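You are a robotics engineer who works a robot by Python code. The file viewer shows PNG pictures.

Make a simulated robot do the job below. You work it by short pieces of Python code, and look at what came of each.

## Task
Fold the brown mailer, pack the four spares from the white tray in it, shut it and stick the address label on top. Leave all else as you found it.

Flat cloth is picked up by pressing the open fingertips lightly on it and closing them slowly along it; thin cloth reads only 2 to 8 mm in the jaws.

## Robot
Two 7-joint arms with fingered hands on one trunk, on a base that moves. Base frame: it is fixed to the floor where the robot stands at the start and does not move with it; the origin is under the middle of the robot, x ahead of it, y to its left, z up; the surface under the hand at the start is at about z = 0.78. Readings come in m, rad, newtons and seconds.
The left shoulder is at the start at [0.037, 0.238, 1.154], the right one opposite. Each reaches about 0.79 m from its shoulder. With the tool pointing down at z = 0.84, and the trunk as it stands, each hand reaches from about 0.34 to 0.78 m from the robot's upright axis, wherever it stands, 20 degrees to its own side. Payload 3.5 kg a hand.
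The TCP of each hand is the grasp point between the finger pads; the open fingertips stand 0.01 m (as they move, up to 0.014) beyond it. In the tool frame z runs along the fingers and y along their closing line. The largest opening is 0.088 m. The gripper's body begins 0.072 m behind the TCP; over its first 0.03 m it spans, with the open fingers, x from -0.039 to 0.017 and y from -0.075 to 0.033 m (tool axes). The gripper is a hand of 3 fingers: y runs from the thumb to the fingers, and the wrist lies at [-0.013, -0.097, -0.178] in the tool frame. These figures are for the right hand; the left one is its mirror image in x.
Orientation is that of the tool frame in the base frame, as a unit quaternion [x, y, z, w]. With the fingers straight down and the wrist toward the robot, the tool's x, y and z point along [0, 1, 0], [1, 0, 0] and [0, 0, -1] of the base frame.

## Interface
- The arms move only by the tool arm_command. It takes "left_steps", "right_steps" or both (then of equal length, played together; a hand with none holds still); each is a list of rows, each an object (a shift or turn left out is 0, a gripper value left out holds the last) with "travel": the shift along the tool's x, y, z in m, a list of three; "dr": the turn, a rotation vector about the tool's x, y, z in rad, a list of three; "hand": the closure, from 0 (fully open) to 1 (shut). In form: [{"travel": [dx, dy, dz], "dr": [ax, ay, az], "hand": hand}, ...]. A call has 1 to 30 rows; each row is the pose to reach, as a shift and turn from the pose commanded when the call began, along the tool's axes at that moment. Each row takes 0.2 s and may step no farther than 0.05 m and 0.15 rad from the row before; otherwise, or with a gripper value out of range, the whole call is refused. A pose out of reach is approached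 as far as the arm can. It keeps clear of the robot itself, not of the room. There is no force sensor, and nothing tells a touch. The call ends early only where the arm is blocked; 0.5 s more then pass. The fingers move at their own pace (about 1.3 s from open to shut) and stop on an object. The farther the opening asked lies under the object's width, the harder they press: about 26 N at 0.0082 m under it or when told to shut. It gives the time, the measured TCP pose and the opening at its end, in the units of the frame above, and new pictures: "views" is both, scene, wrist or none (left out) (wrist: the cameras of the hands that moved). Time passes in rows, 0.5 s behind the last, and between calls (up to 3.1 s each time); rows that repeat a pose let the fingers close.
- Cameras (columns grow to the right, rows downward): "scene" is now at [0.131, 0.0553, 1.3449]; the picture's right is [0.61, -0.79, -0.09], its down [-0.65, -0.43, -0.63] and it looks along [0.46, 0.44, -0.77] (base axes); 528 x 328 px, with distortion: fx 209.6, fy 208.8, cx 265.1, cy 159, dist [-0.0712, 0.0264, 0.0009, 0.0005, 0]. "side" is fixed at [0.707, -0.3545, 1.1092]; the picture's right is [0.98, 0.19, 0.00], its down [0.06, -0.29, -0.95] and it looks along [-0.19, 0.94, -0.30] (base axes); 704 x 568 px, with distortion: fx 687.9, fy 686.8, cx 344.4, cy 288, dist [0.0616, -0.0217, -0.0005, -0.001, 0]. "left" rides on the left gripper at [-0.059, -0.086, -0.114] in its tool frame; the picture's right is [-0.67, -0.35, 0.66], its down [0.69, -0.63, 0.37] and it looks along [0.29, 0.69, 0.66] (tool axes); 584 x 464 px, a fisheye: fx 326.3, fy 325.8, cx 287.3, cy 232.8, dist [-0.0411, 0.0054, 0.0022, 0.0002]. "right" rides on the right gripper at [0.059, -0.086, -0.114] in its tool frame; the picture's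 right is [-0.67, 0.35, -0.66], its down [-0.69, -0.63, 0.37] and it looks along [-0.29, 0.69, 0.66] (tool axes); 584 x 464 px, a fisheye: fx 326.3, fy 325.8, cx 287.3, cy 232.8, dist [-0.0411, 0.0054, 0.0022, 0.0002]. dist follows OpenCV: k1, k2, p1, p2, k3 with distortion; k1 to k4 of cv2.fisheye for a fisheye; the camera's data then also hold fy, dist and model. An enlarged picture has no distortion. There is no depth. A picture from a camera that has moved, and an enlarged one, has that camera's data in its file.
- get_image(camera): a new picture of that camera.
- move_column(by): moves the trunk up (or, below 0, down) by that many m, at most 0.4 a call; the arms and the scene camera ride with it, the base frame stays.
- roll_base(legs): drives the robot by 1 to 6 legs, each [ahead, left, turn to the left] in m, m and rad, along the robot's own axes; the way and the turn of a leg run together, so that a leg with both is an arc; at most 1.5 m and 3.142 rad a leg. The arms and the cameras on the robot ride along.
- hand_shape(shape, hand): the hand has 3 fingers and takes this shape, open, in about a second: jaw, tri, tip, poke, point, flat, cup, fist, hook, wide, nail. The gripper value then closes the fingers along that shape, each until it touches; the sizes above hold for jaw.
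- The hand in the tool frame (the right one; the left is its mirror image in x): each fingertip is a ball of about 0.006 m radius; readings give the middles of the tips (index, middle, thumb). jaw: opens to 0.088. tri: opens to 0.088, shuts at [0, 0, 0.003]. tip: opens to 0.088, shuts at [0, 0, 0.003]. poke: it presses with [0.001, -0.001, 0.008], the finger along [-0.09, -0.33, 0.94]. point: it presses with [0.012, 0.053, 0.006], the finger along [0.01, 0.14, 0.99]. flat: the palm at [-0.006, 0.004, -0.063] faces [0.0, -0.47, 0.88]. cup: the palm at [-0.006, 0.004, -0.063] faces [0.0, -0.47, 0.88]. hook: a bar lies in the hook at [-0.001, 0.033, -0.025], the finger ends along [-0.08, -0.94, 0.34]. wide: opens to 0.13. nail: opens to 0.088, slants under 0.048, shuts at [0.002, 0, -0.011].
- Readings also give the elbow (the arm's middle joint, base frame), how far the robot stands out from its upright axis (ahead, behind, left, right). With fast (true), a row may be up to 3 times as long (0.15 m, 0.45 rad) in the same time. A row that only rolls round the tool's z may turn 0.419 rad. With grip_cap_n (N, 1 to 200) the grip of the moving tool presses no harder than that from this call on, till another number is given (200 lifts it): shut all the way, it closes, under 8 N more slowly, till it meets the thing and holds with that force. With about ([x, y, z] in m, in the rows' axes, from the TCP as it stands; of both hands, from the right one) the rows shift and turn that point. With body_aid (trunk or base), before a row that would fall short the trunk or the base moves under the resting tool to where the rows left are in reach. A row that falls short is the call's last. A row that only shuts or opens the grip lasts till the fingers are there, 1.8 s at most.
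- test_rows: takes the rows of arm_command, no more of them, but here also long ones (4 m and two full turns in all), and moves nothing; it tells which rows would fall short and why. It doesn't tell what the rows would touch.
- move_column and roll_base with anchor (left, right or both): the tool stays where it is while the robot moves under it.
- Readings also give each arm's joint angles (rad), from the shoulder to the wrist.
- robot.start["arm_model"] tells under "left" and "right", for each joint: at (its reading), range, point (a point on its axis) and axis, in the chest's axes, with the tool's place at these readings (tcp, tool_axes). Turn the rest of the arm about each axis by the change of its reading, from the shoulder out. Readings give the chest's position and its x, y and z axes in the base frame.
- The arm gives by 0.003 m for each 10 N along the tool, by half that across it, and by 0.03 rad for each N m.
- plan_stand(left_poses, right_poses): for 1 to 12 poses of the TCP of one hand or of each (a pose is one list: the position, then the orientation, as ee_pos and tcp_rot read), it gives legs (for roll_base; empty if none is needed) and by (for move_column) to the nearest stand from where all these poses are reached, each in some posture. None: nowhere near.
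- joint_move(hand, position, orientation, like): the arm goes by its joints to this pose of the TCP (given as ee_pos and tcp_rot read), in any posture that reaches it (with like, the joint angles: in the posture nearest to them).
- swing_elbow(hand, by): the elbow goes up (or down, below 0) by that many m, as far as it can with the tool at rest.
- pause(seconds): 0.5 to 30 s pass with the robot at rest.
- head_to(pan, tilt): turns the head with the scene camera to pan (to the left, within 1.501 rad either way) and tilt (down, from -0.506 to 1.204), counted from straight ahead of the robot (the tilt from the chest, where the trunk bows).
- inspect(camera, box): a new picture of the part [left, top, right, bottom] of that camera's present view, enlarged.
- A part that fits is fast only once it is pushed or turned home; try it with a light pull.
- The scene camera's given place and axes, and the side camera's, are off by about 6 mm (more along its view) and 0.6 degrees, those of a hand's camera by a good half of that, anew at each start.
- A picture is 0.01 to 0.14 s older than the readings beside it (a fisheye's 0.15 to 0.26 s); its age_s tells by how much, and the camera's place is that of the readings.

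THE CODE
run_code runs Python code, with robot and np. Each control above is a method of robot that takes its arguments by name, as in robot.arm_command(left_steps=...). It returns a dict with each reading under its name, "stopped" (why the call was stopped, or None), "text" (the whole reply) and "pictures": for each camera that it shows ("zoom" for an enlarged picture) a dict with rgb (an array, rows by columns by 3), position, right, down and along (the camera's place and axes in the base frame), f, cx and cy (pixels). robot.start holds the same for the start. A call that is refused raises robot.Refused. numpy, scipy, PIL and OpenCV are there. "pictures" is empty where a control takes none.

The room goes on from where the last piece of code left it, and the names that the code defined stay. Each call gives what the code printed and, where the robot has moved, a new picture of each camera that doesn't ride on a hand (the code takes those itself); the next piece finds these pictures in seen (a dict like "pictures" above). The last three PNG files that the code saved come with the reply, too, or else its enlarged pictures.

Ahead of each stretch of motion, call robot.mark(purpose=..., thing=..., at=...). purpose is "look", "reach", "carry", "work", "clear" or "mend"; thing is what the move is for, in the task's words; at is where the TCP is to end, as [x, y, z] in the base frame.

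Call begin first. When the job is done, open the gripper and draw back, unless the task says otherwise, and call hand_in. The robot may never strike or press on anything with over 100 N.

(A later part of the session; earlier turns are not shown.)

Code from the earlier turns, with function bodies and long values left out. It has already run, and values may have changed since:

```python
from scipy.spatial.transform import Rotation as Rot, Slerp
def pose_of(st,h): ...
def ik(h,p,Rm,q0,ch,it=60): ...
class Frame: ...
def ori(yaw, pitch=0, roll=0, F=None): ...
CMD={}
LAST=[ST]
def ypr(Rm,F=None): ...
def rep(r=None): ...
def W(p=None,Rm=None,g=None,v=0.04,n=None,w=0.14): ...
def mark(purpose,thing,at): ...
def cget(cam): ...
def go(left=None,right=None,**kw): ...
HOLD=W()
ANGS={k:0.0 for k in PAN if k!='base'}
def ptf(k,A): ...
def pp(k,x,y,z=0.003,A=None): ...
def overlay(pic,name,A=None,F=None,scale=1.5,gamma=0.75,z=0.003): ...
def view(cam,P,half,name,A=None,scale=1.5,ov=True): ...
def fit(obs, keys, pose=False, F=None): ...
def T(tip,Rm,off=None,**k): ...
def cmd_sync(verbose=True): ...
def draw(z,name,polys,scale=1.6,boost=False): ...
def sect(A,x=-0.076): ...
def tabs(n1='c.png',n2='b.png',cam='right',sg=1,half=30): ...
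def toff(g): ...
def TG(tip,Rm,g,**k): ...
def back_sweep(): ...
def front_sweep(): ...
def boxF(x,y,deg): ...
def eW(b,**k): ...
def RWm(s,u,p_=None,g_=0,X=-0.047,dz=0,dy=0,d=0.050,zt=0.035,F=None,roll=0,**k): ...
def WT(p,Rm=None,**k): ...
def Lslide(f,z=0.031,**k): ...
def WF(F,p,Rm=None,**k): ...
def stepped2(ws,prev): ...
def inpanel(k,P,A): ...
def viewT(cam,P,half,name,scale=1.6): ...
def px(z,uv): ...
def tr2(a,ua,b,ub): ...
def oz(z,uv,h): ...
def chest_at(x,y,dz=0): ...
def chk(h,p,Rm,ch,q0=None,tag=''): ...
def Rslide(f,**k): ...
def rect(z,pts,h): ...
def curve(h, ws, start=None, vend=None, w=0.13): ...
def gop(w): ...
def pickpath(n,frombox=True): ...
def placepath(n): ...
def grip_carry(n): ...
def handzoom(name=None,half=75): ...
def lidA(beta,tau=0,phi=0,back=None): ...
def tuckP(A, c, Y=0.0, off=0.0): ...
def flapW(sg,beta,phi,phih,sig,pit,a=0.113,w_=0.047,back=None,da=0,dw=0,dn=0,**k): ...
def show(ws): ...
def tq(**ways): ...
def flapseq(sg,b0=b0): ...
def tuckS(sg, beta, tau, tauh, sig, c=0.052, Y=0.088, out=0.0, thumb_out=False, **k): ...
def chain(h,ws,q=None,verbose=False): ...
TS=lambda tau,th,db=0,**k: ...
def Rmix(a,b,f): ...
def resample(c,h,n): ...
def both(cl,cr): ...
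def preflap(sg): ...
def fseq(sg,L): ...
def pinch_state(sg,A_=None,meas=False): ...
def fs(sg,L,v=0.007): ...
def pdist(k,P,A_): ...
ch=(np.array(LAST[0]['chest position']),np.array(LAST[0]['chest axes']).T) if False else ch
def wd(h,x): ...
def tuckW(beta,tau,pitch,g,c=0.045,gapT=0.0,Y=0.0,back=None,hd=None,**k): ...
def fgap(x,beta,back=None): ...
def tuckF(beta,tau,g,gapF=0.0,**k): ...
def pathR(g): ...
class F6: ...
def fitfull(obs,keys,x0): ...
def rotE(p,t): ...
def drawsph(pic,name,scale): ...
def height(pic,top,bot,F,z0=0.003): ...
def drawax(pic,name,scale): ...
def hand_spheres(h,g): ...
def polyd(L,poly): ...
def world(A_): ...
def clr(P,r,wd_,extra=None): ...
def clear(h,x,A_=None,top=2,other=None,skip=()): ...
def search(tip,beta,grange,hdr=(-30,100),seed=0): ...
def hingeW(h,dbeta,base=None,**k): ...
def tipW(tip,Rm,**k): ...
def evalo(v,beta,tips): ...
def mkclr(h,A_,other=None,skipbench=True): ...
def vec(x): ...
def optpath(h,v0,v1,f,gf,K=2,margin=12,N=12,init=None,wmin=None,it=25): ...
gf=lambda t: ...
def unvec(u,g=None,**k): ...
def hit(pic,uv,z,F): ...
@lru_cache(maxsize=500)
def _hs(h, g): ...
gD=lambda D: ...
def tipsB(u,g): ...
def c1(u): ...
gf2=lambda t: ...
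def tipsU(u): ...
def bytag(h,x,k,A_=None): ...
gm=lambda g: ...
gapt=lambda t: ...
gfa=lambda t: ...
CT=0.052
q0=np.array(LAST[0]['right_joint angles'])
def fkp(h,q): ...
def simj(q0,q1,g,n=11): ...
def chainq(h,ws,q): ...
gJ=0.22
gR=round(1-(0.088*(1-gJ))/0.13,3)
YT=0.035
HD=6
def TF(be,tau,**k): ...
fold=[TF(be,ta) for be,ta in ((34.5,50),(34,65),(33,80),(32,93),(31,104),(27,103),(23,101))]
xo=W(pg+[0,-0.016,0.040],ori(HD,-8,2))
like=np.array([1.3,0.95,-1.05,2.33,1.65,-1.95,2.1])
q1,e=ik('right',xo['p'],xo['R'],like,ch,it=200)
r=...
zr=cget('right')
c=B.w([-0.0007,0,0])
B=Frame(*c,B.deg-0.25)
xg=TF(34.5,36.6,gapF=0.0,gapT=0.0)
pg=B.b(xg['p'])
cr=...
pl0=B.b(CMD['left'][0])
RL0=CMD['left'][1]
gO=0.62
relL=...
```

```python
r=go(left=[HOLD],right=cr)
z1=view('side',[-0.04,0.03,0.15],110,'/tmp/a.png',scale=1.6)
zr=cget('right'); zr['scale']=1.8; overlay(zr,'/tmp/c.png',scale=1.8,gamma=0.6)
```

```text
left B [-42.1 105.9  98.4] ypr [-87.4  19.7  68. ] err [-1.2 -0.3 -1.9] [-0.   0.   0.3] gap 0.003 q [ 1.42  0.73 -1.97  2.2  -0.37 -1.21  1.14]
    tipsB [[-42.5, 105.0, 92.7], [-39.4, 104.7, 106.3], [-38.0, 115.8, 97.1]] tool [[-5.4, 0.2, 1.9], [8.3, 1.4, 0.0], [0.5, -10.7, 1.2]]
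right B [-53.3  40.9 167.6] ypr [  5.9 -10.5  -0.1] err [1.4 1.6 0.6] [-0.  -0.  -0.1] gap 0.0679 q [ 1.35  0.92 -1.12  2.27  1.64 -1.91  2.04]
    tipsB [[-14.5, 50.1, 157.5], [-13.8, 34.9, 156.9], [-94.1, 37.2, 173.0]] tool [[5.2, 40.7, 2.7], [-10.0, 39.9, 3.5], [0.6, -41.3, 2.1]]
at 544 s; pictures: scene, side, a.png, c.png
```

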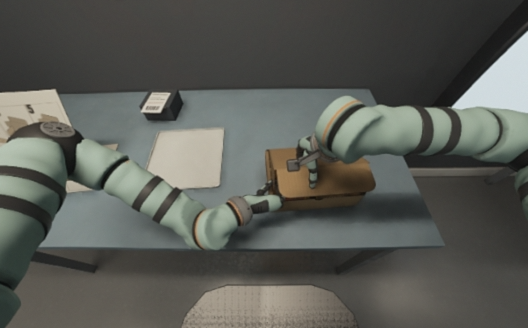

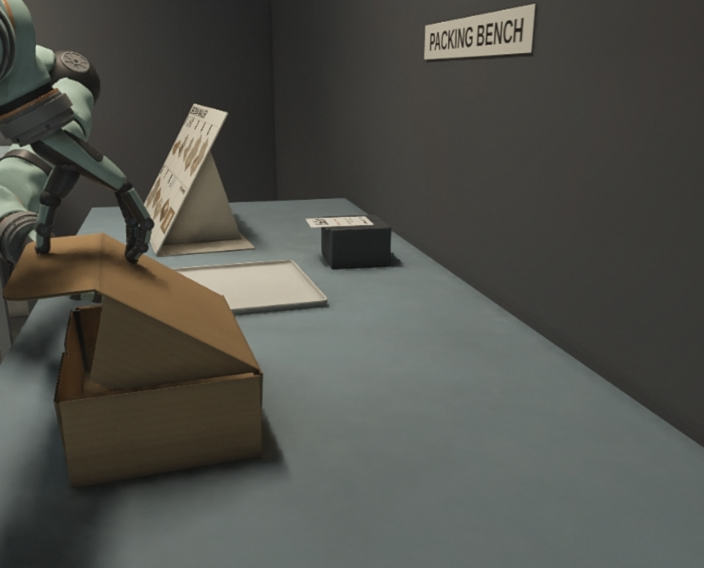

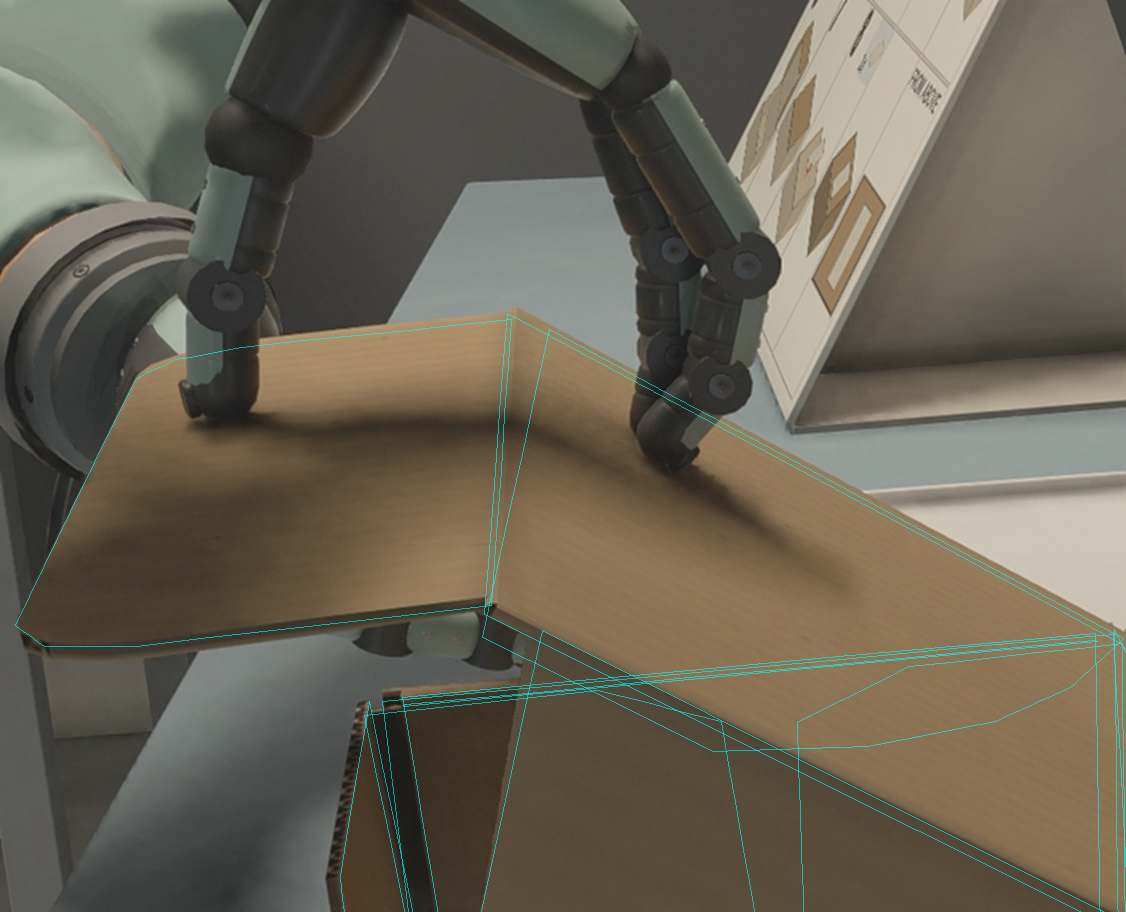

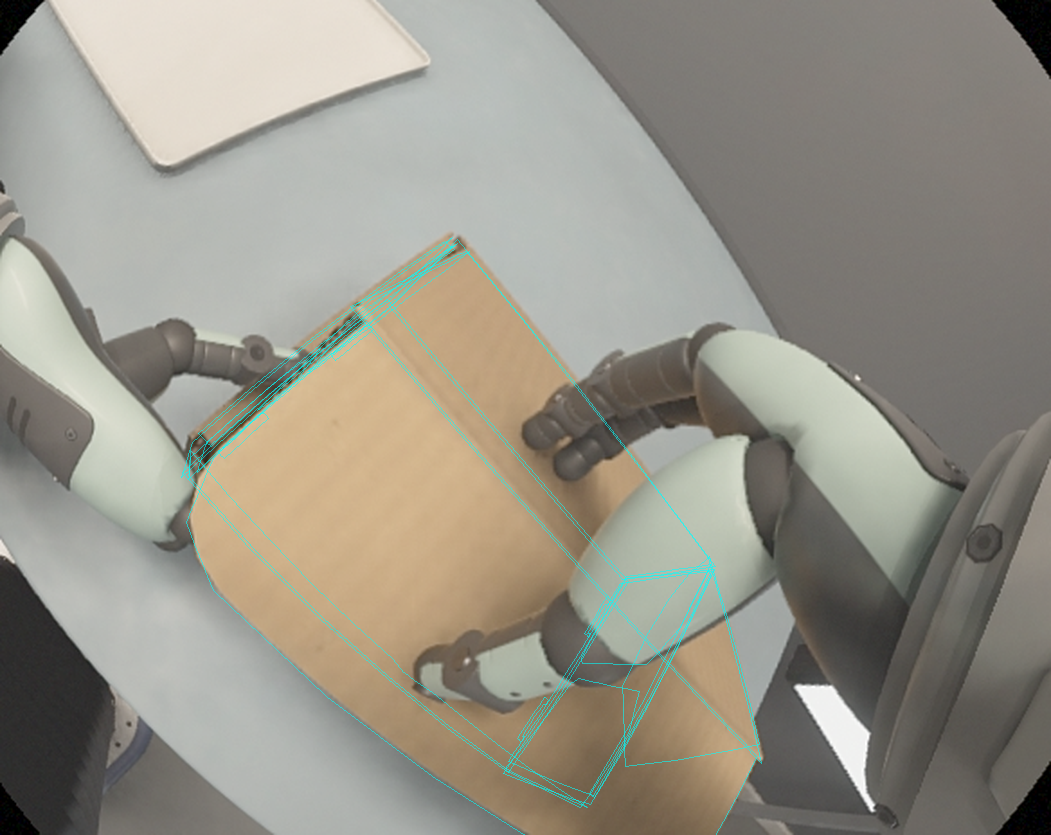

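```python
mark('clear','left dust flap of the mailer',B.b(relL[-1]['p']))
r=go(left=relL,right=[HOLD])
z1=view('side',[-0.03,0,0.12],225,'/tmp/a.png',scale=1.6)
zl=cget('left'); zl['scale']=1.8; overlay(zl,'/tmp/b.png',scale=1.8,gamma=0.6)
z2=view('scene',[-0.03,0.04,0.10],85,'/tmp/c.png',scale=2.0)
```

```text
left B [-86.4 112.4 104.8] ypr [-87.1  20.1  68.1] err [-1.5 -0.7 -0.5] [-0.1 -0.   0.2] gap 0.0324 q [ 1.36  0.71 -1.98  2.33 -0.33 -1.36  1.07]
    tipsB [[-91.4, 90.0, 102.0], [-86.5, 90.4, 114.3], [-78.1, 133.3, 100.6]] tool [[-4.9, 22.4, 3.2], [8.4, 22.3, 3.2], [-0.4, -22.7, 2.6]]
right B [-53.2  40.7 167.6] ypr [  5.9 -10.5  -0.1] err [1.5 1.5 0.6] [-0.  -0.  -0.1] gap 0.0678 q [ 1.35  0.92 -1.12  2.27  1.64 -1.91  2.04]
    tipsB [[-14.4, 50.0, 157.5], [-13.8, 34.8, 156.9], [-94.1, 37.1, 173.0]] tool [[5.2, 40.7, 2.7], [-10.0, 39.9, 3.5], [0.6, -41.3, 2.1]]
at 546 s; pictures: scene, side, a.png, b.png, c.png
```

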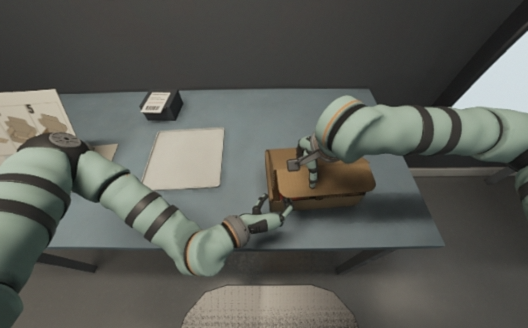

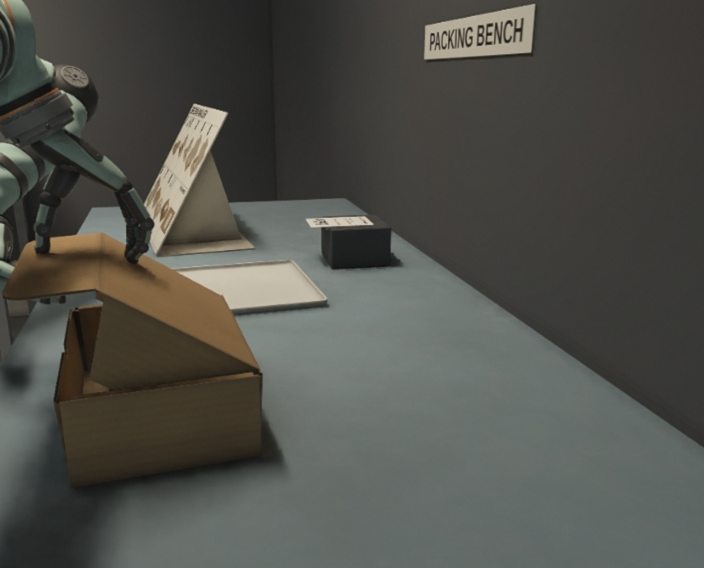

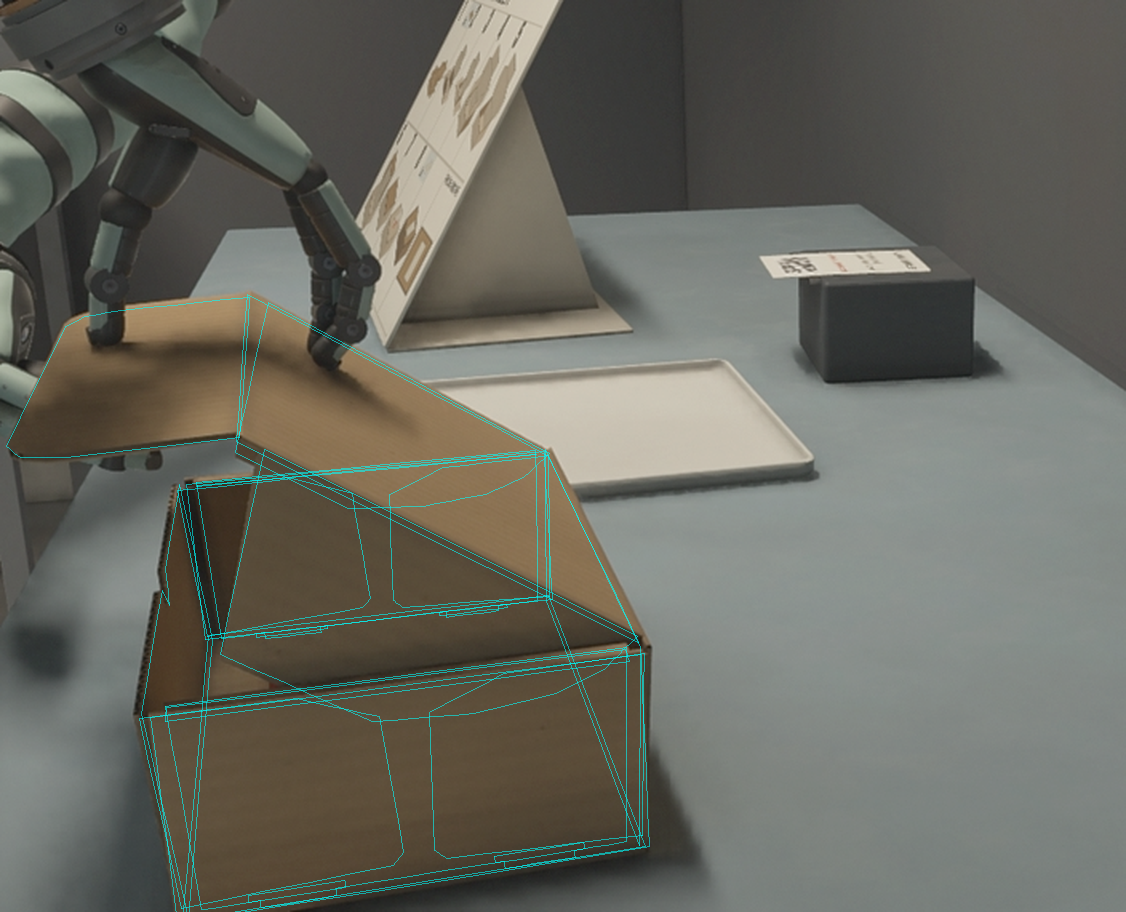

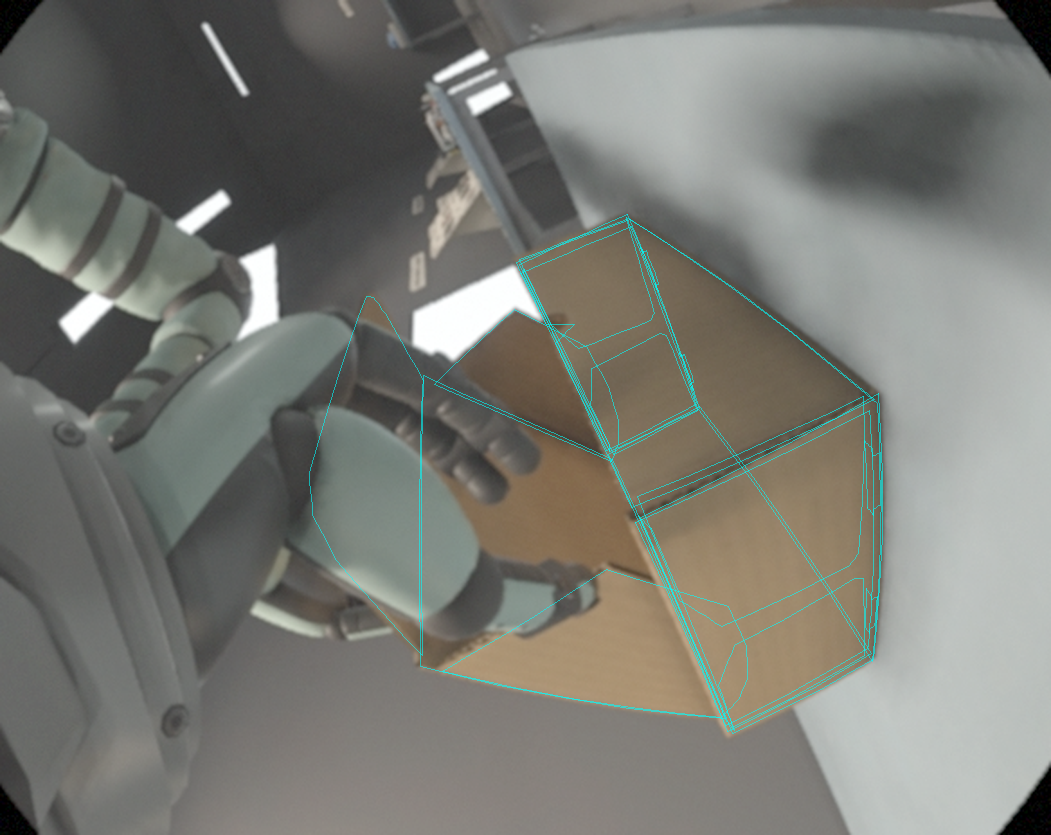

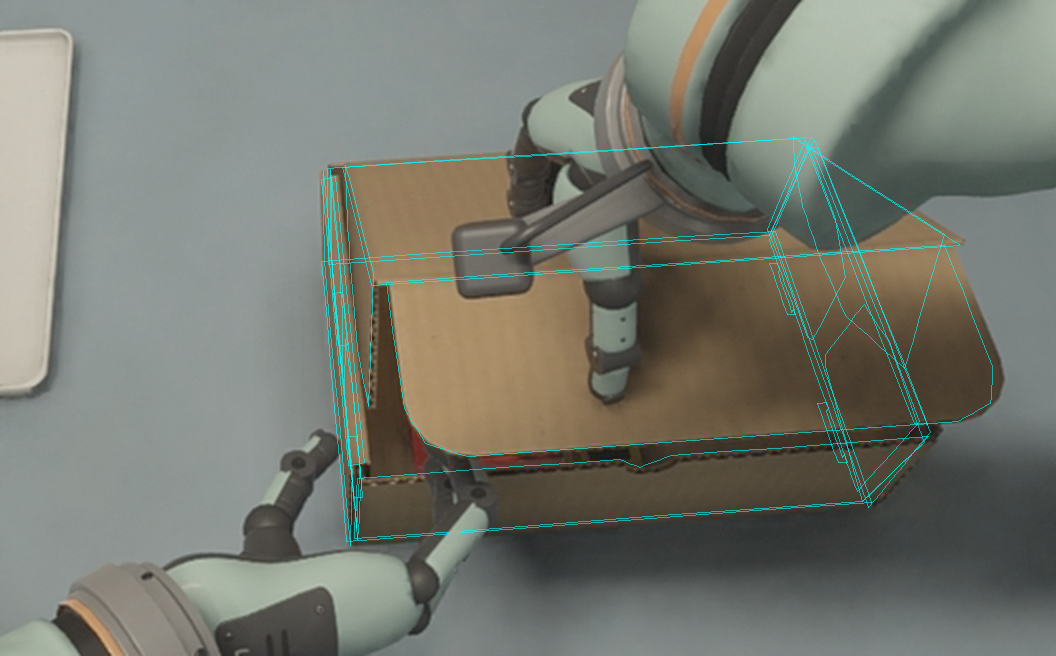

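```python
xr=dict(p=CMD['right'][0],R=CMD['right'][1],g=gJ)
IT=np.array([-0.0055,0.001,0.002]); RB=ori(-86,2,-2)
xb=T([0.0900,0.040,0.066],RB,off=IT,g=1); pb=B.b(xb['p'])
print(np.round(pb*1000,1),wd('left',xb),clear('left',xb,top=4,other=xr),{k:v for k,v in bytag('left',xb,'back').items() if v<20})
ws=[W([-0.083,0.150,0.108],ori(-87,20,64),0.7,v=0.02),W([-0.045,0.185,0.115],ori(-88,16,48),0.9,v=0.035),W([0.045,0.175,0.118],ori(-88,9,22),1,v=0.04),W([0.112,0.115,0.100],ori(-87,4,4),1,v=0.04),W(pb+[0.018,0.012,0.006],RB,1,v=0.03),W(pb+[0.004,0,0],RB,1,v=0.008)]
cl=curve('left',ws)+[W(pb,RB,1,n=1)]
print(len(cl),tq(left=cl))
for x in cl: print(np.round(B.b(x['p'])*1000).astype(int),round(x['g'],2),clear('left',dict(x,g=min(x['g'],0.7) if B.b(x['p'])[0]<0 else x['g']),top=2,other=xr),wd('left',x))
```

```text
[95.5 41.5 67.8] 0.545 [(1, 'back', 'finger'), (2, 'lid', 'finger'), (39, 'dL', 'thumb2'), (45, 'iL', 'thumb2')] {'finger': 1, 'fing2': 13, 'thumb': 3, 'thumb1': 3, 'thumb2': 18}
16 every row is in reach
[-84 134 106] 0.62 [(19, 'front', 'finger'), (21, 'tL', 'finger')] 0.278
[-83 152 108] 0.71 [(23, 'sL', 'finger'), (24, 'front', 'finger')] 0.268
[-68 173 112] 0.8 [(35, 'dL', 'finger'), (36, 'tL', 'finger')] 0.263
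[-47 185 115] 0.89 [(43, 'dL', 'finger'), (47, 'sL', 'finger')] 0.272
[-26 183 116] 0.89 [(37, 'dL', 'finger'), (40, 'lid', 'finger')] 0.291
[ -1 181 117] 0.95 [(33, 'dL', 'finger'), (35, 'lid', 'finger')] 0.319
[ 25 178 118] 0.95 [(36, 'dL', 'finger'), (37, 'lid', 'finger')] 0.354
[ 52 173 118] 1.0 [(40, 'dL', 'finger'), (40, 'lid', 'finger')] 0.393
[ 85 152 112] 1.0 [(31, 'sL', 'finger'), (31, 'tL', 'finger')] 0.447
[110 123 103] 1.0 [(23, 'lid', 'finger'), (24, 'back', 'finger')] 0.498
[113  94  92] 1.0 [(21, 'back', 'finger'), (21, 'lid', 'finger')] 0.524
[114  63  78] 1.0 [(20, 'back', 'finger'), (20, 'lid', 'finger')] 0.546
[113  50  72] 1.0 [(18, 'back', 'finger'), (19, 'lid', 'finger')] 0.556
[108  43  69] 1.0 [(14, 'back', 'finger'), (14, 'lid', 'finger')] 0.555
[99 41 68] 1.0 [(5, 'back', 'finger'), (6, 'lid', 'finger')] 0.549
[95 41 68] 1 [(1, 'back', 'finger'), (2, 'lid', 'finger')] 0.545
at 546 s; pictures: scene, side
```

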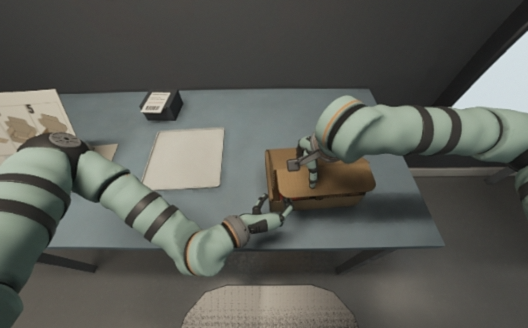

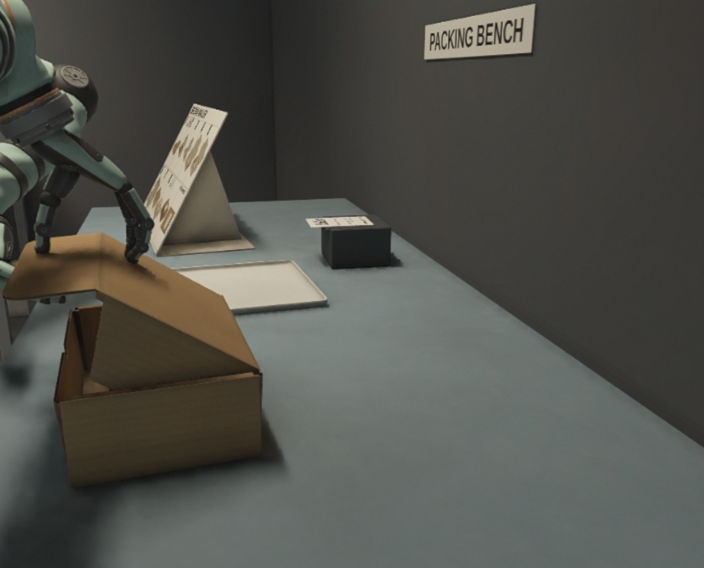

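```python
mark('reach','back wall of the mailer, to steady it',pb)
r=go(left=cl,right=[HOLD])
z1=view('side',[0.0,0.02,0.11],170,'/tmp/a.png',scale=1.6)
zl=cget('left'); zl['scale']=1.8; overlay(zl,'/tmp/b.png',scale=1.8,gamma=0.6)
```

```text
left B [95.8 40.2 69.1] ypr [-85.8   1.8  -1.9] err [ 0.3 -1.3  1.3] [ 0.2 -0.1  0.2] gap 0.0 q [ 1.87  0.26 -2.24  1.   -0.03  0.62  1.62]
    tipsB [[90.1, 40.6, 67.1], [105.1, 40.0, 67.4], [98.6, 37.0, 68.7]] tool [[-5.6, -0.9, 2.2], [9.3, 0.8, 1.4], [2.6, 3.4, 0.4]]
right B [-52.9  40.5 167.9] ypr [  5.9 -10.4   0. ] err [1.8 1.2 0.9] [ 0.  -0.1 -0.1] gap 0.0628 q [ 1.35  0.92 -1.12  2.28  1.64 -1.92  2.04]
    tipsB [[-20.2, 49.3, 157.7], [-15.1, 33.8, 157.4], [-85.8, 36.3, 170.4]] tool [[5.4, 34.7, 4.0], [-10.5, 38.2, 3.7], [-0.7, -33.0, 3.5]]
at 549 s; pictures: scene, side, a.png, b.png
```

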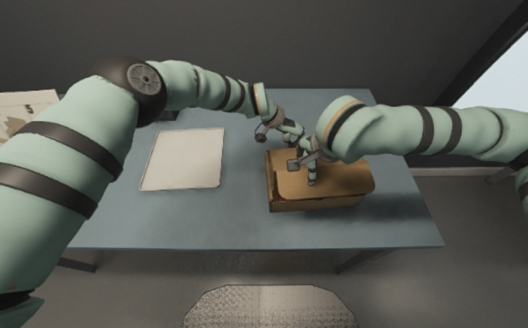

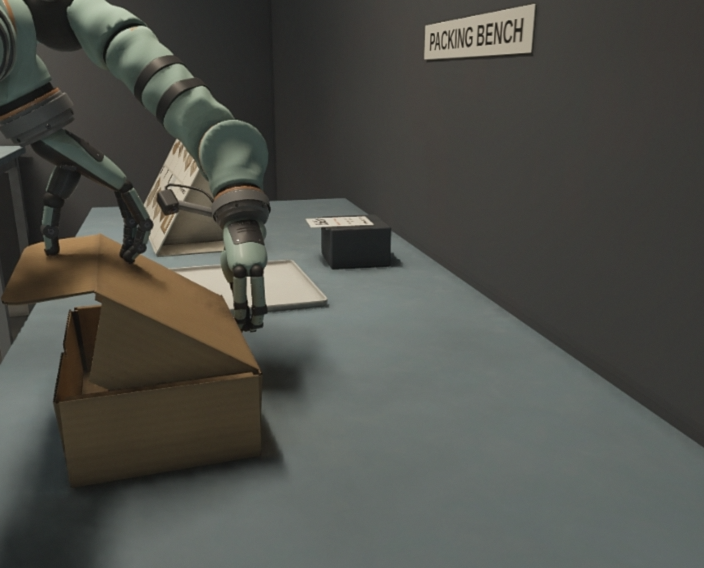

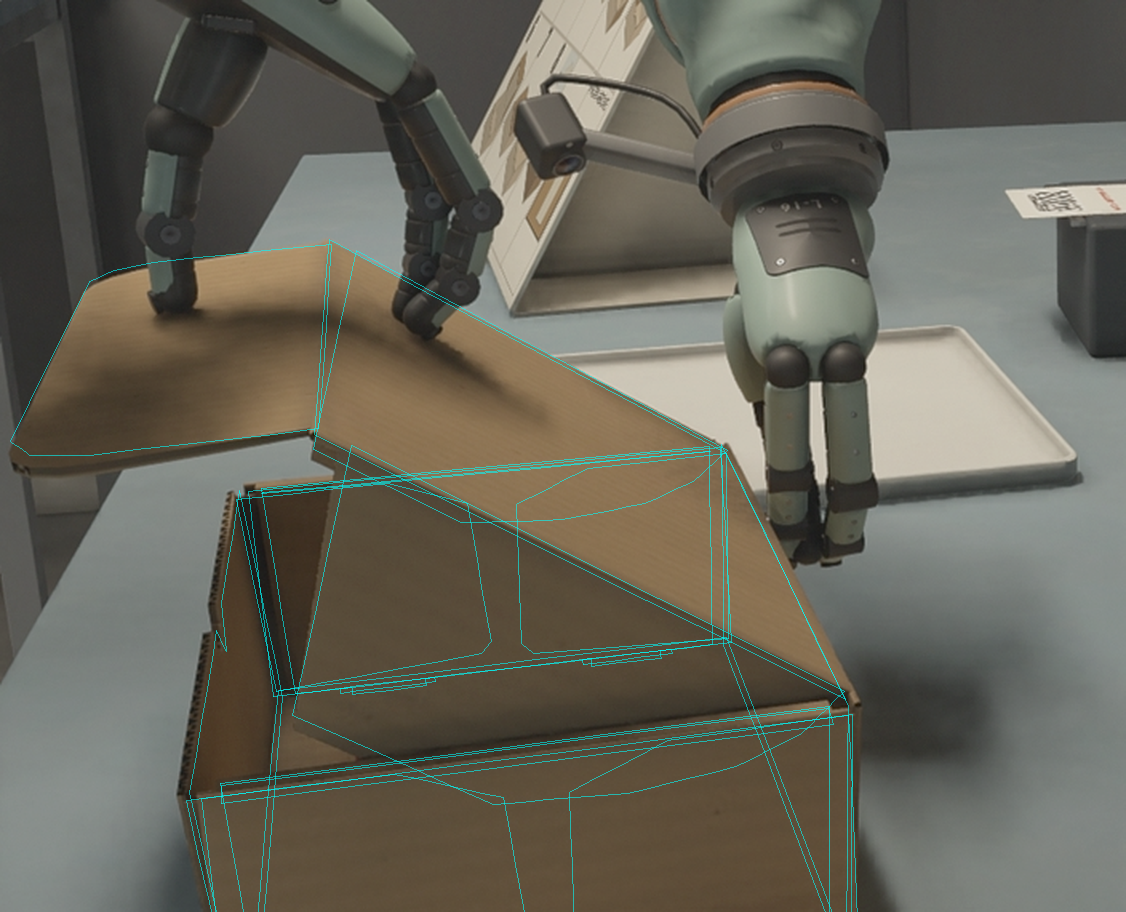

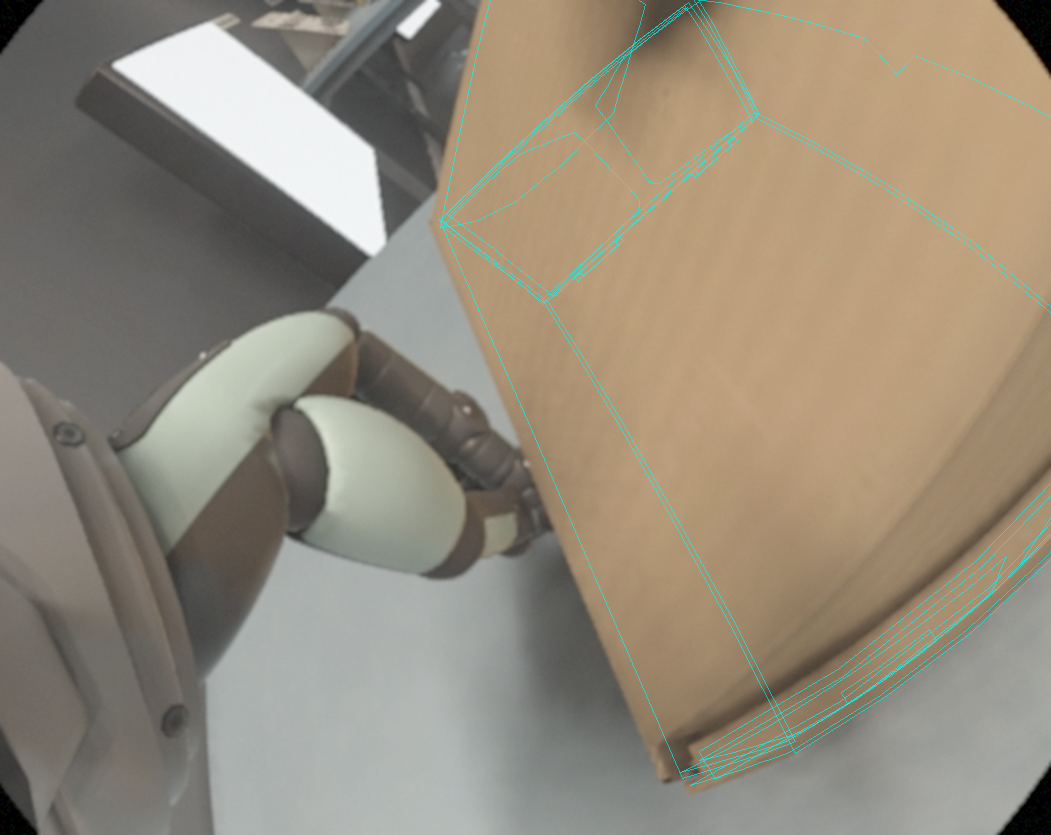

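```python
def tips_now(): return np.array(LAST[0]['right_fingertips'])
def lidgap(x,beta,FT,back=None):
    Rk,t=ptf('lid',lidA(beta,0,90,back)); L=(B.b(x['p']+FT[:2]@x['R'].T)-t)@Rk; i=np.argmax(L[:,2]); return -L[i,2]-0.006,L[i,0]-0.157
def TM(beta,tau,c=0.048,gapF=0.0,FT=None,back=None,hd=None,**k):
    FT=tips_now() if FT is None else FT; P=tuckP(lidA(beta,tau,90,back),c,YT,off=0.0075); hd=HD if hd is None else hd
    mk=lambda p_:T(P,ori(hd,p_,0),off=FT[2],**k)
    best=min(np.arange(-15,55,0.25),key=lambda p_:abs(lidgap(mk(p_),beta,FT,back)[0]-gapF)); return mk(best)
def thumb_state(A_=None):
    p,Q=pose_of(LAST[0],'right'); P=B.b(p+tips_now()@Q.as_matrix().T); Rk,t=ptf('tuck',A_ or ANGS); l=(P[2]-t)@Rk
    Rl,tl=ptf('lid',A_ or ANGS); L=(P[:2]-tl)@Rl
    return 'thumb c %.1f gap %.1f'%((l[0]-0.309)*1000,(-l[2]-0.006)*1000)+' fingers a,gap '+str(np.round(np.c_[L[:,0]-0.157,-L[:,2]-0.006]*1000,1).tolist())
print(thumb_state())
fold=[TM(be,ta,c,0.0005) for be,ta,c in ((34,50,0.046),(34,65,0.047),(33.5,80,0.048),(33,93,0.048),(32,104,0.048),(27,103,0.048),(23,101,0.048))]
print([float(ypr(x['R'])[1]) for x in fold],[round(lidgap(x,be,tips_now())[1]*1000) for x,be in zip(fold,(34,34,33.5,33,32,27,23))],[wd('right',x) for x in fold],tq(right=fold))
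print(HOLD)
```

```text
thumb c 42.9 gap -2.5 fingers a,gap [[128.7, -1.2], [124.3, 1.5]]
[-0.0, 9.5, 17.8, 21.5, 22.7, 27.8, 31.8] [132, 131, 127, 120, 111, 112, 114] [0.269, 0.248, 0.24, 0.243, 0.251, 0.251, 0.254] every row is in reach
{'p': None, 'R': None, 'g': None, 'v': 0.04, 'n': None, 'w': 0.14}
at 549 s; pictures: scene, side
```

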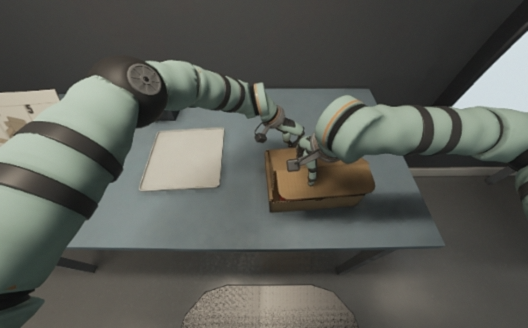

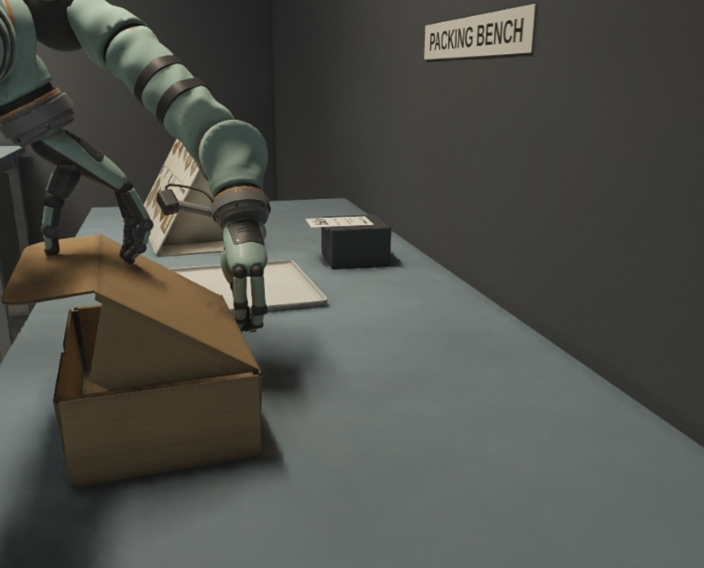

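```python
print(ch[0],LAST[0]['chest position'],LAST[0]['trunk travel left (down, up)'])
ch=(np.array(LAST[0]['chest position']),np.array(LAST[0]['chest axes']).T)
P,Q,pts=fkp('right',np.array(LAST[0]['right_joint angles'])); print(np.round((P-np.array(LAST[0]['right_ee_pos']))*1000,1),np.round(B.b(pts[1]),3),np.round(B.b(pts[5]),3),np.linalg.norm(pts[5]-pts[1]))
print([wd('right',x) for x in fold],chain('right',fold))
print([np.round(B.b(x['p'])*1000).tolist() for x in fold])
```

```text
[-0.0614  0.1696  1.1491] [-0.0598, 0.1705, 1.1495] [-0.226, 0.228]
[-0.8 -3.6  1.1] [-0.396 -0.088  0.377] [-0.117  0.019  0.361] 0.29893986239251447
[0.267, 0.247, 0.238, 0.242, 0.25, 0.25, 0.253] [(0, 0.12, 4), (0, 0.04, 4), (0, 0.01, 4), (0, 0.02, 4), (0, 0.05, 4), (0, 0.05, 4), (0, 0.06, 4)]
[[-57.0, 39.0, 164.0], [-56.0, 39.0, 158.0], [-53.0, 39.0, 150.0], [-47.0, 39.0, 143.0], [-41.0, 39.0, 136.0], [-46.0, 39.0, 125.0], [-50.0, 38.0, 117.0]]
at 549 s; pictures: none, as the robot has not moved
```

```python
RO=-8
def TM(beta,tau,c=0.048,gapF=0.0,FT=None,back=None,ro=None,**k):
    FT=tips_now() if FT is None else FT; P=tuckP(lidA(beta,tau,90,back),c,YT,off=0.0075); ro=RO if ro is None else ro
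    mk=lambda p_:T(P,ori(HD,p_,ro),off=FT[2],**k)
    best=min(np.arange(-15,55,0.25),key=lambda p_:abs(lidgap(mk(p_),beta,FT,back)[0]-gapF)); return mk(best)
fold=[TM(be,ta,c,0.001,ro=ro,v=0.005,w=0.07) for be,ta,c,ro in ((34.2,50,0.046,-3),(34,65,0.047,-6),(33.8,80,0.048,-8))]
cr=curve('right',fold,w=0.07); print(len(cr),chain('right',fold),tq(right=cr))
mark('work','tuck flap of the mailer lid',B.b(cr[-1]['p']))
r=go(left=[HOLD],right=cr)
ANGS.update(lidA(33.8,80,88,87.5)); print(thumb_state())
z1=view('side',[-0.01,0.0,0.11],170,'/tmp/a.png',scale=1.6)
zr=cget('right'); zr['scale']=1.8; overlay(zr,'/tmp/c.png',scale=1.8,gamma=0.6)
```

```text
8 [(0, 0.12, 4), (0, 0.05, 4), (0, 0.02, 4)] every row is in reach
left B [93.7 41.4 69.3] ypr [-85.8   1.8  -1.9] err [-1.8 -0.   1.5] [ 0.2 -0.1  0.2] gap 0.0 q [ 1.87  0.26 -2.24  1.   -0.03  0.63  1.62]
    tipsB [[88.0, 41.8, 67.3], [103.0, 41.3, 67.6], [96.5, 38.2, 68.9]] tool [[-5.6, -0.9, 2.2], [9.3, 0.8, 1.4], [2.6, 3.4, 0.4]]
right B [-54.2  40.8 151.6] ypr [ 6.  19.6 -7.6] err [-0.6  0.   0.1] [0.3 0.2 0. ] gap 0.0694 q [ 1.24  0.83 -1.37  2.5   1.   -2.24  2.34]
    tipsB [[-16.5, 51.4, 161.3], [-14.9, 37.3, 163.5], [-92.0, 33.7, 134.8]] tool [[5.2, 39.9, 3.1], [-9.2, 40.1, 2.8], [-0.9, -41.8, 3.2]]
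thumb c 56.0 gap 4.8 fingers a,gap [[127.4, 5.5], [127.4, 8.2]]
at 551 s; pictures: scene, side, a.png, c.png
```

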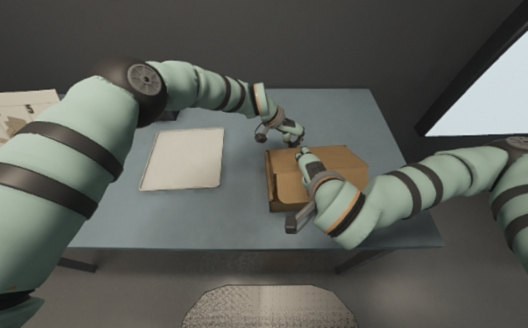

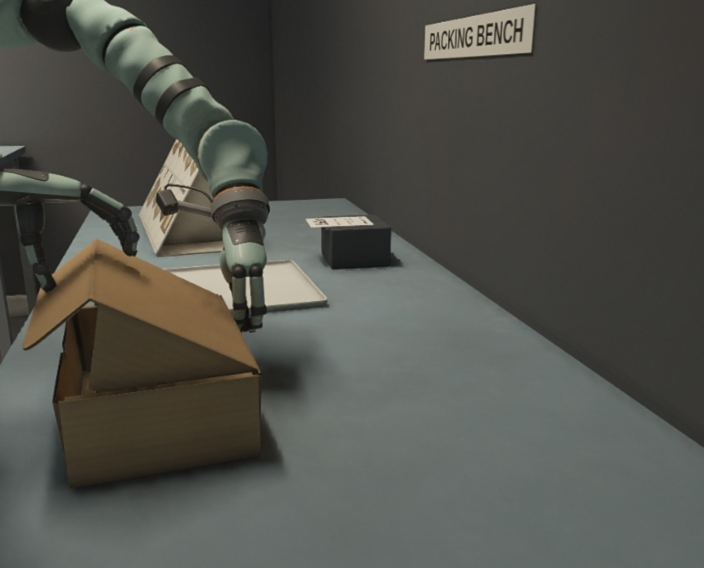

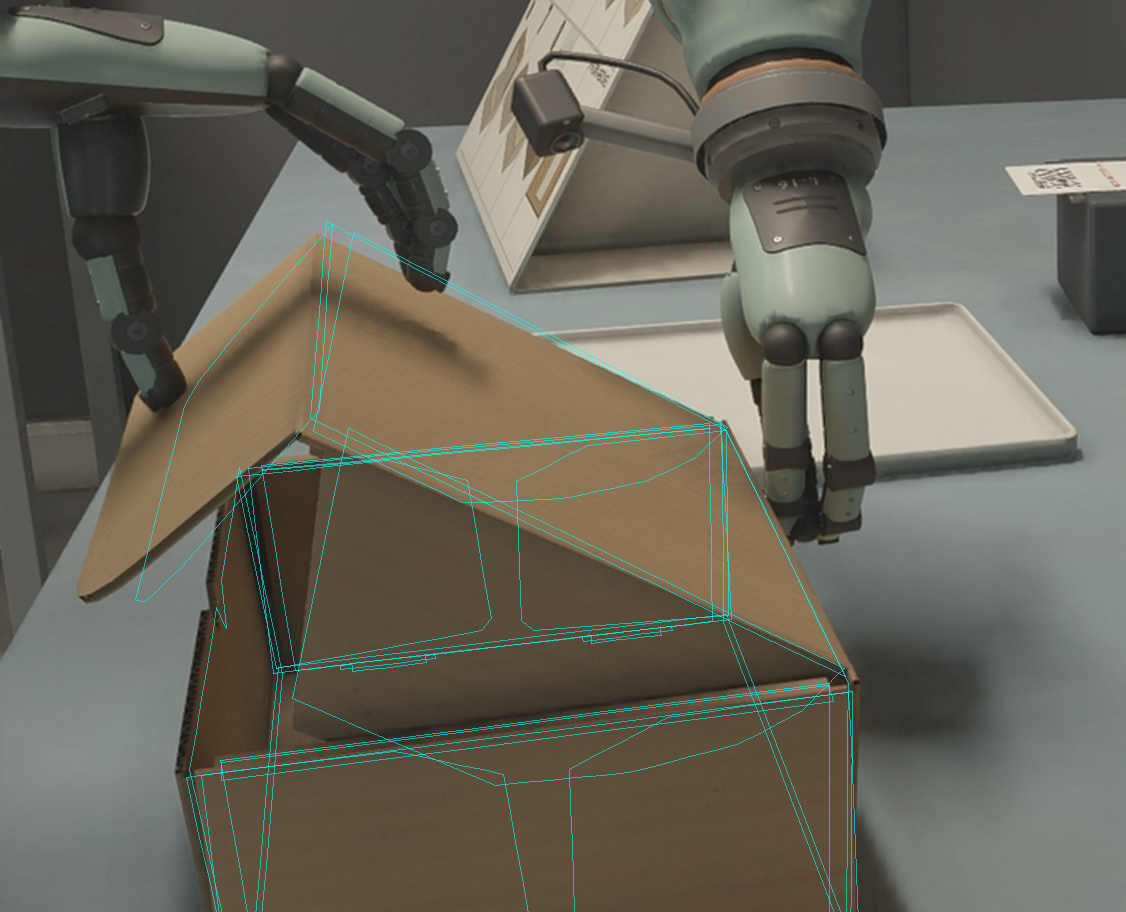

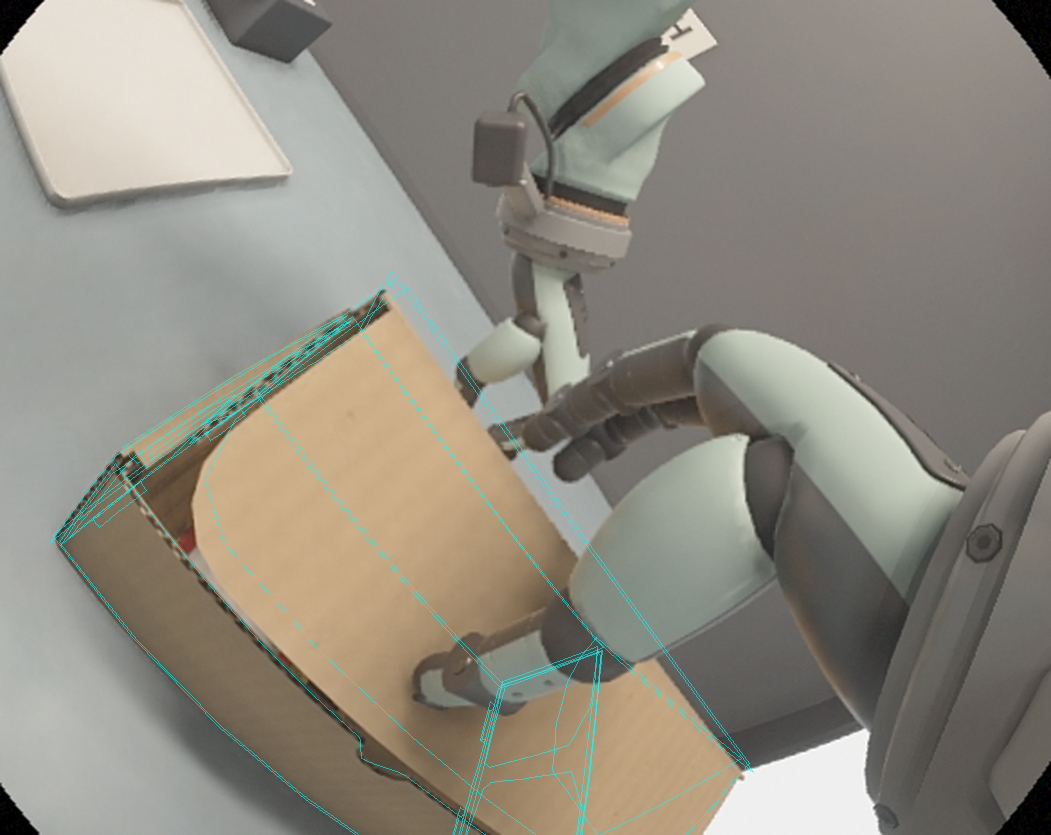

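```python
z1=view('side',[-0.01,0.0,0.09],200,'/tmp/a.png',scale=1.6,ov=False)
z2=view('scene',[-0.03,0.0,0.10],85,'/tmp/b.png',scale=2.0,ov=False)
```

```text
at 551 s; pictures: a.png, b.png
```

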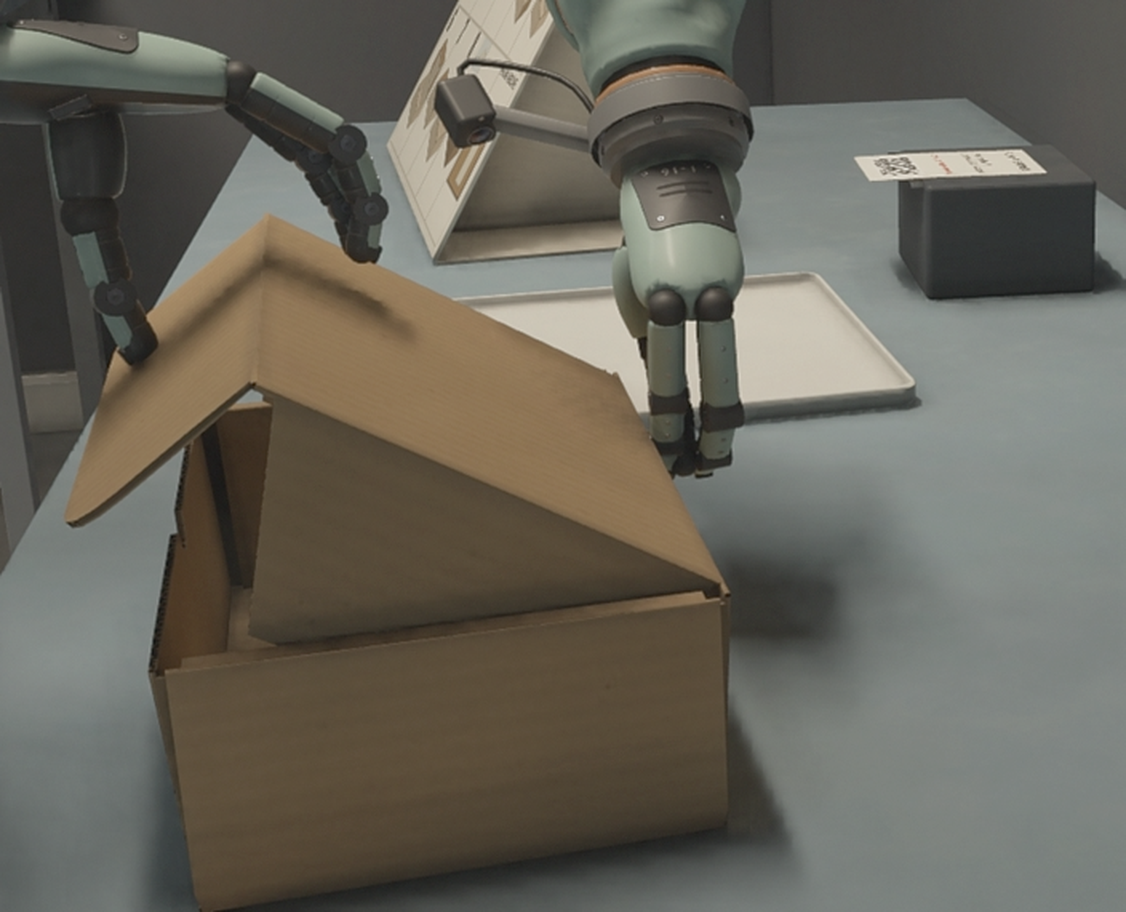

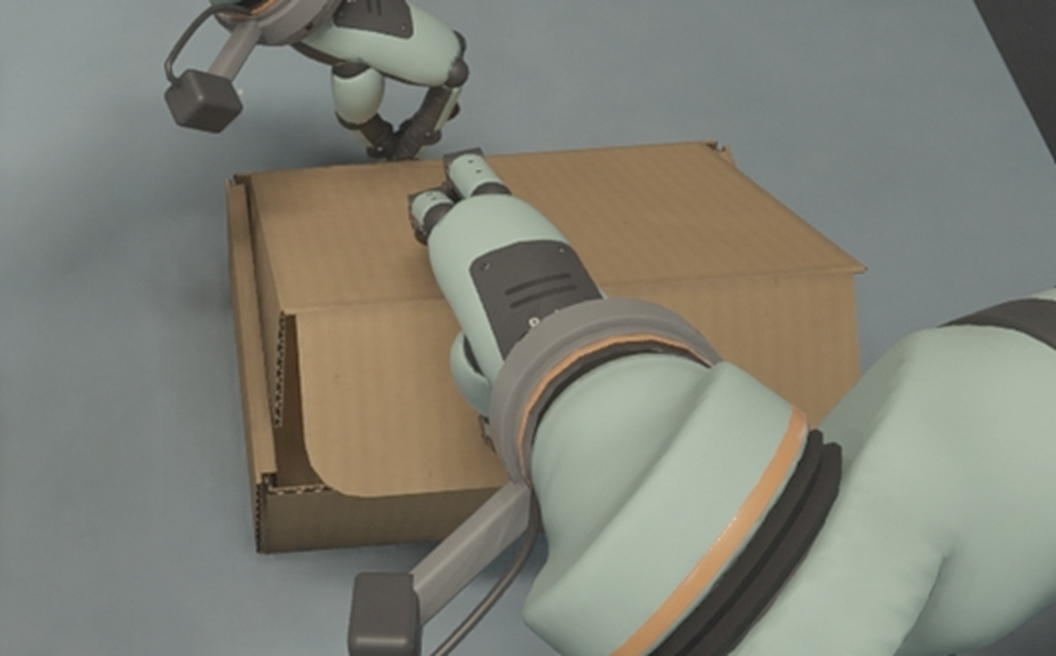

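```python
obs=[(z1,(200,909),'base',-0.0805,-0.1245,0),(z1,(725,823),'base',0.0805,-0.1245,0),(z1,(166,673),'sR',-0.0805,-0.2035,0),(z1,(720,599),'sR',0.0805,-0.2035,0),(z1,(150,673),'front',-0.1565,-0.12,0),
(z1,(250,635),'dR',0.2803,-0.1804,0),(z1,(253,383),'lid',0.311,-0.1125,0),(z1,(268,213),'lid',0.311,0.1125,0),(z1,(615,372),'back',0.157,0.12,0),(z1,(728,594),'back',0.157,-0.12,0),(z1,(66,518),'tuck',0.383,-0.088,0),
(z2,(258,552),'front',-0.0788,0.12,0),(z2,(279,312),'lid',0.311,0.1125,0),(z2,(867,269),'lid',0.311,-0.1125,0),(z2,(234,175),'back',0.157,0.12,0),(z2,(717,142),'back',0.157,-0.12,0),(z2,(260,493),'front',-0.1565,0.12,0.0015),(z2,(362,496),'tuck',0.383,0.086,0.0)]
A,G=fit(obs,['back','lid','tuck','front'],pose=True)
B=G; ANGS.update({k:A[k] for k in ('back','lid','tuck','front')}); beta_now=180-ANGS['back']-ANGS['lid']; print(beta_now,thumb_state())
print('front top inner',np.round(pp('front',-0.1565,0,0.003,ANGS)*1000,1))
for be,ta in ((31,80),(31,92),(31,97),(30.5,103),(27,103),(23,101),(21,100)): print(be,ta,'tuck tip outer',np.round(tuckP(lidA(be,ta),0.074,0,0.0015)*1000,1),'thumb',np.round(tuckP(lidA(be,ta),0.051,0,0.0075)*1000))
```

```text
fit {'back': np.float64(87.4), 'lid': np.float64(61.5), 'tuck': np.float64(69.4), 'front': np.float64(86.1)} pose [-1.3  0.4  0.3] res [-0.9  3.7  2.6  2.5 -0.3 -2.7  0.1 -1.5 -0.7 -0.8 -1.7 -1.2  1.  -0.2
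 -0.4 -0.3  0.7  0.4  0.   0.4 -1.6  1.9  1.6  1.1 -0.6 -1.2 -2.8 -0.7
 -1.2 -1.  -2.5 -0.7  2.1 -1.3 -0.8  0.8]
31.19342360864261 thumb c 49.5 gap -1.3 fingers a,gap [[125.5, 12.0], [125.4, 14.7]]
front top inner [-82.6   0.   79.1]
31 80 tuck tip outer [-98.    0.  105.6] thumb [-87.   0. 127.]
31 92 tuck tip outer [-85.8   0.   96.7] thumb [-80.   0. 120.]
31 97 tuck tip outer [-80.2   0.   93.8] thumb [-76.   0. 117.]
30.5 103 tuck tip outer [-73.4   0.   89.6] thumb [-72.   0. 113.]
27 103 tuck tip outer [-73.7   0.   80. ] thumb [-74.   0. 104.]
23 101 tuck tip outer [-75.8   0.   69.7] thumb [-77.   0.  93.]
21 100 tuck tip outer [-76.6   0.   64.4] thumb [-78.   0.  88.]
at 551 s; pictures: none, as the robot has not moved
```

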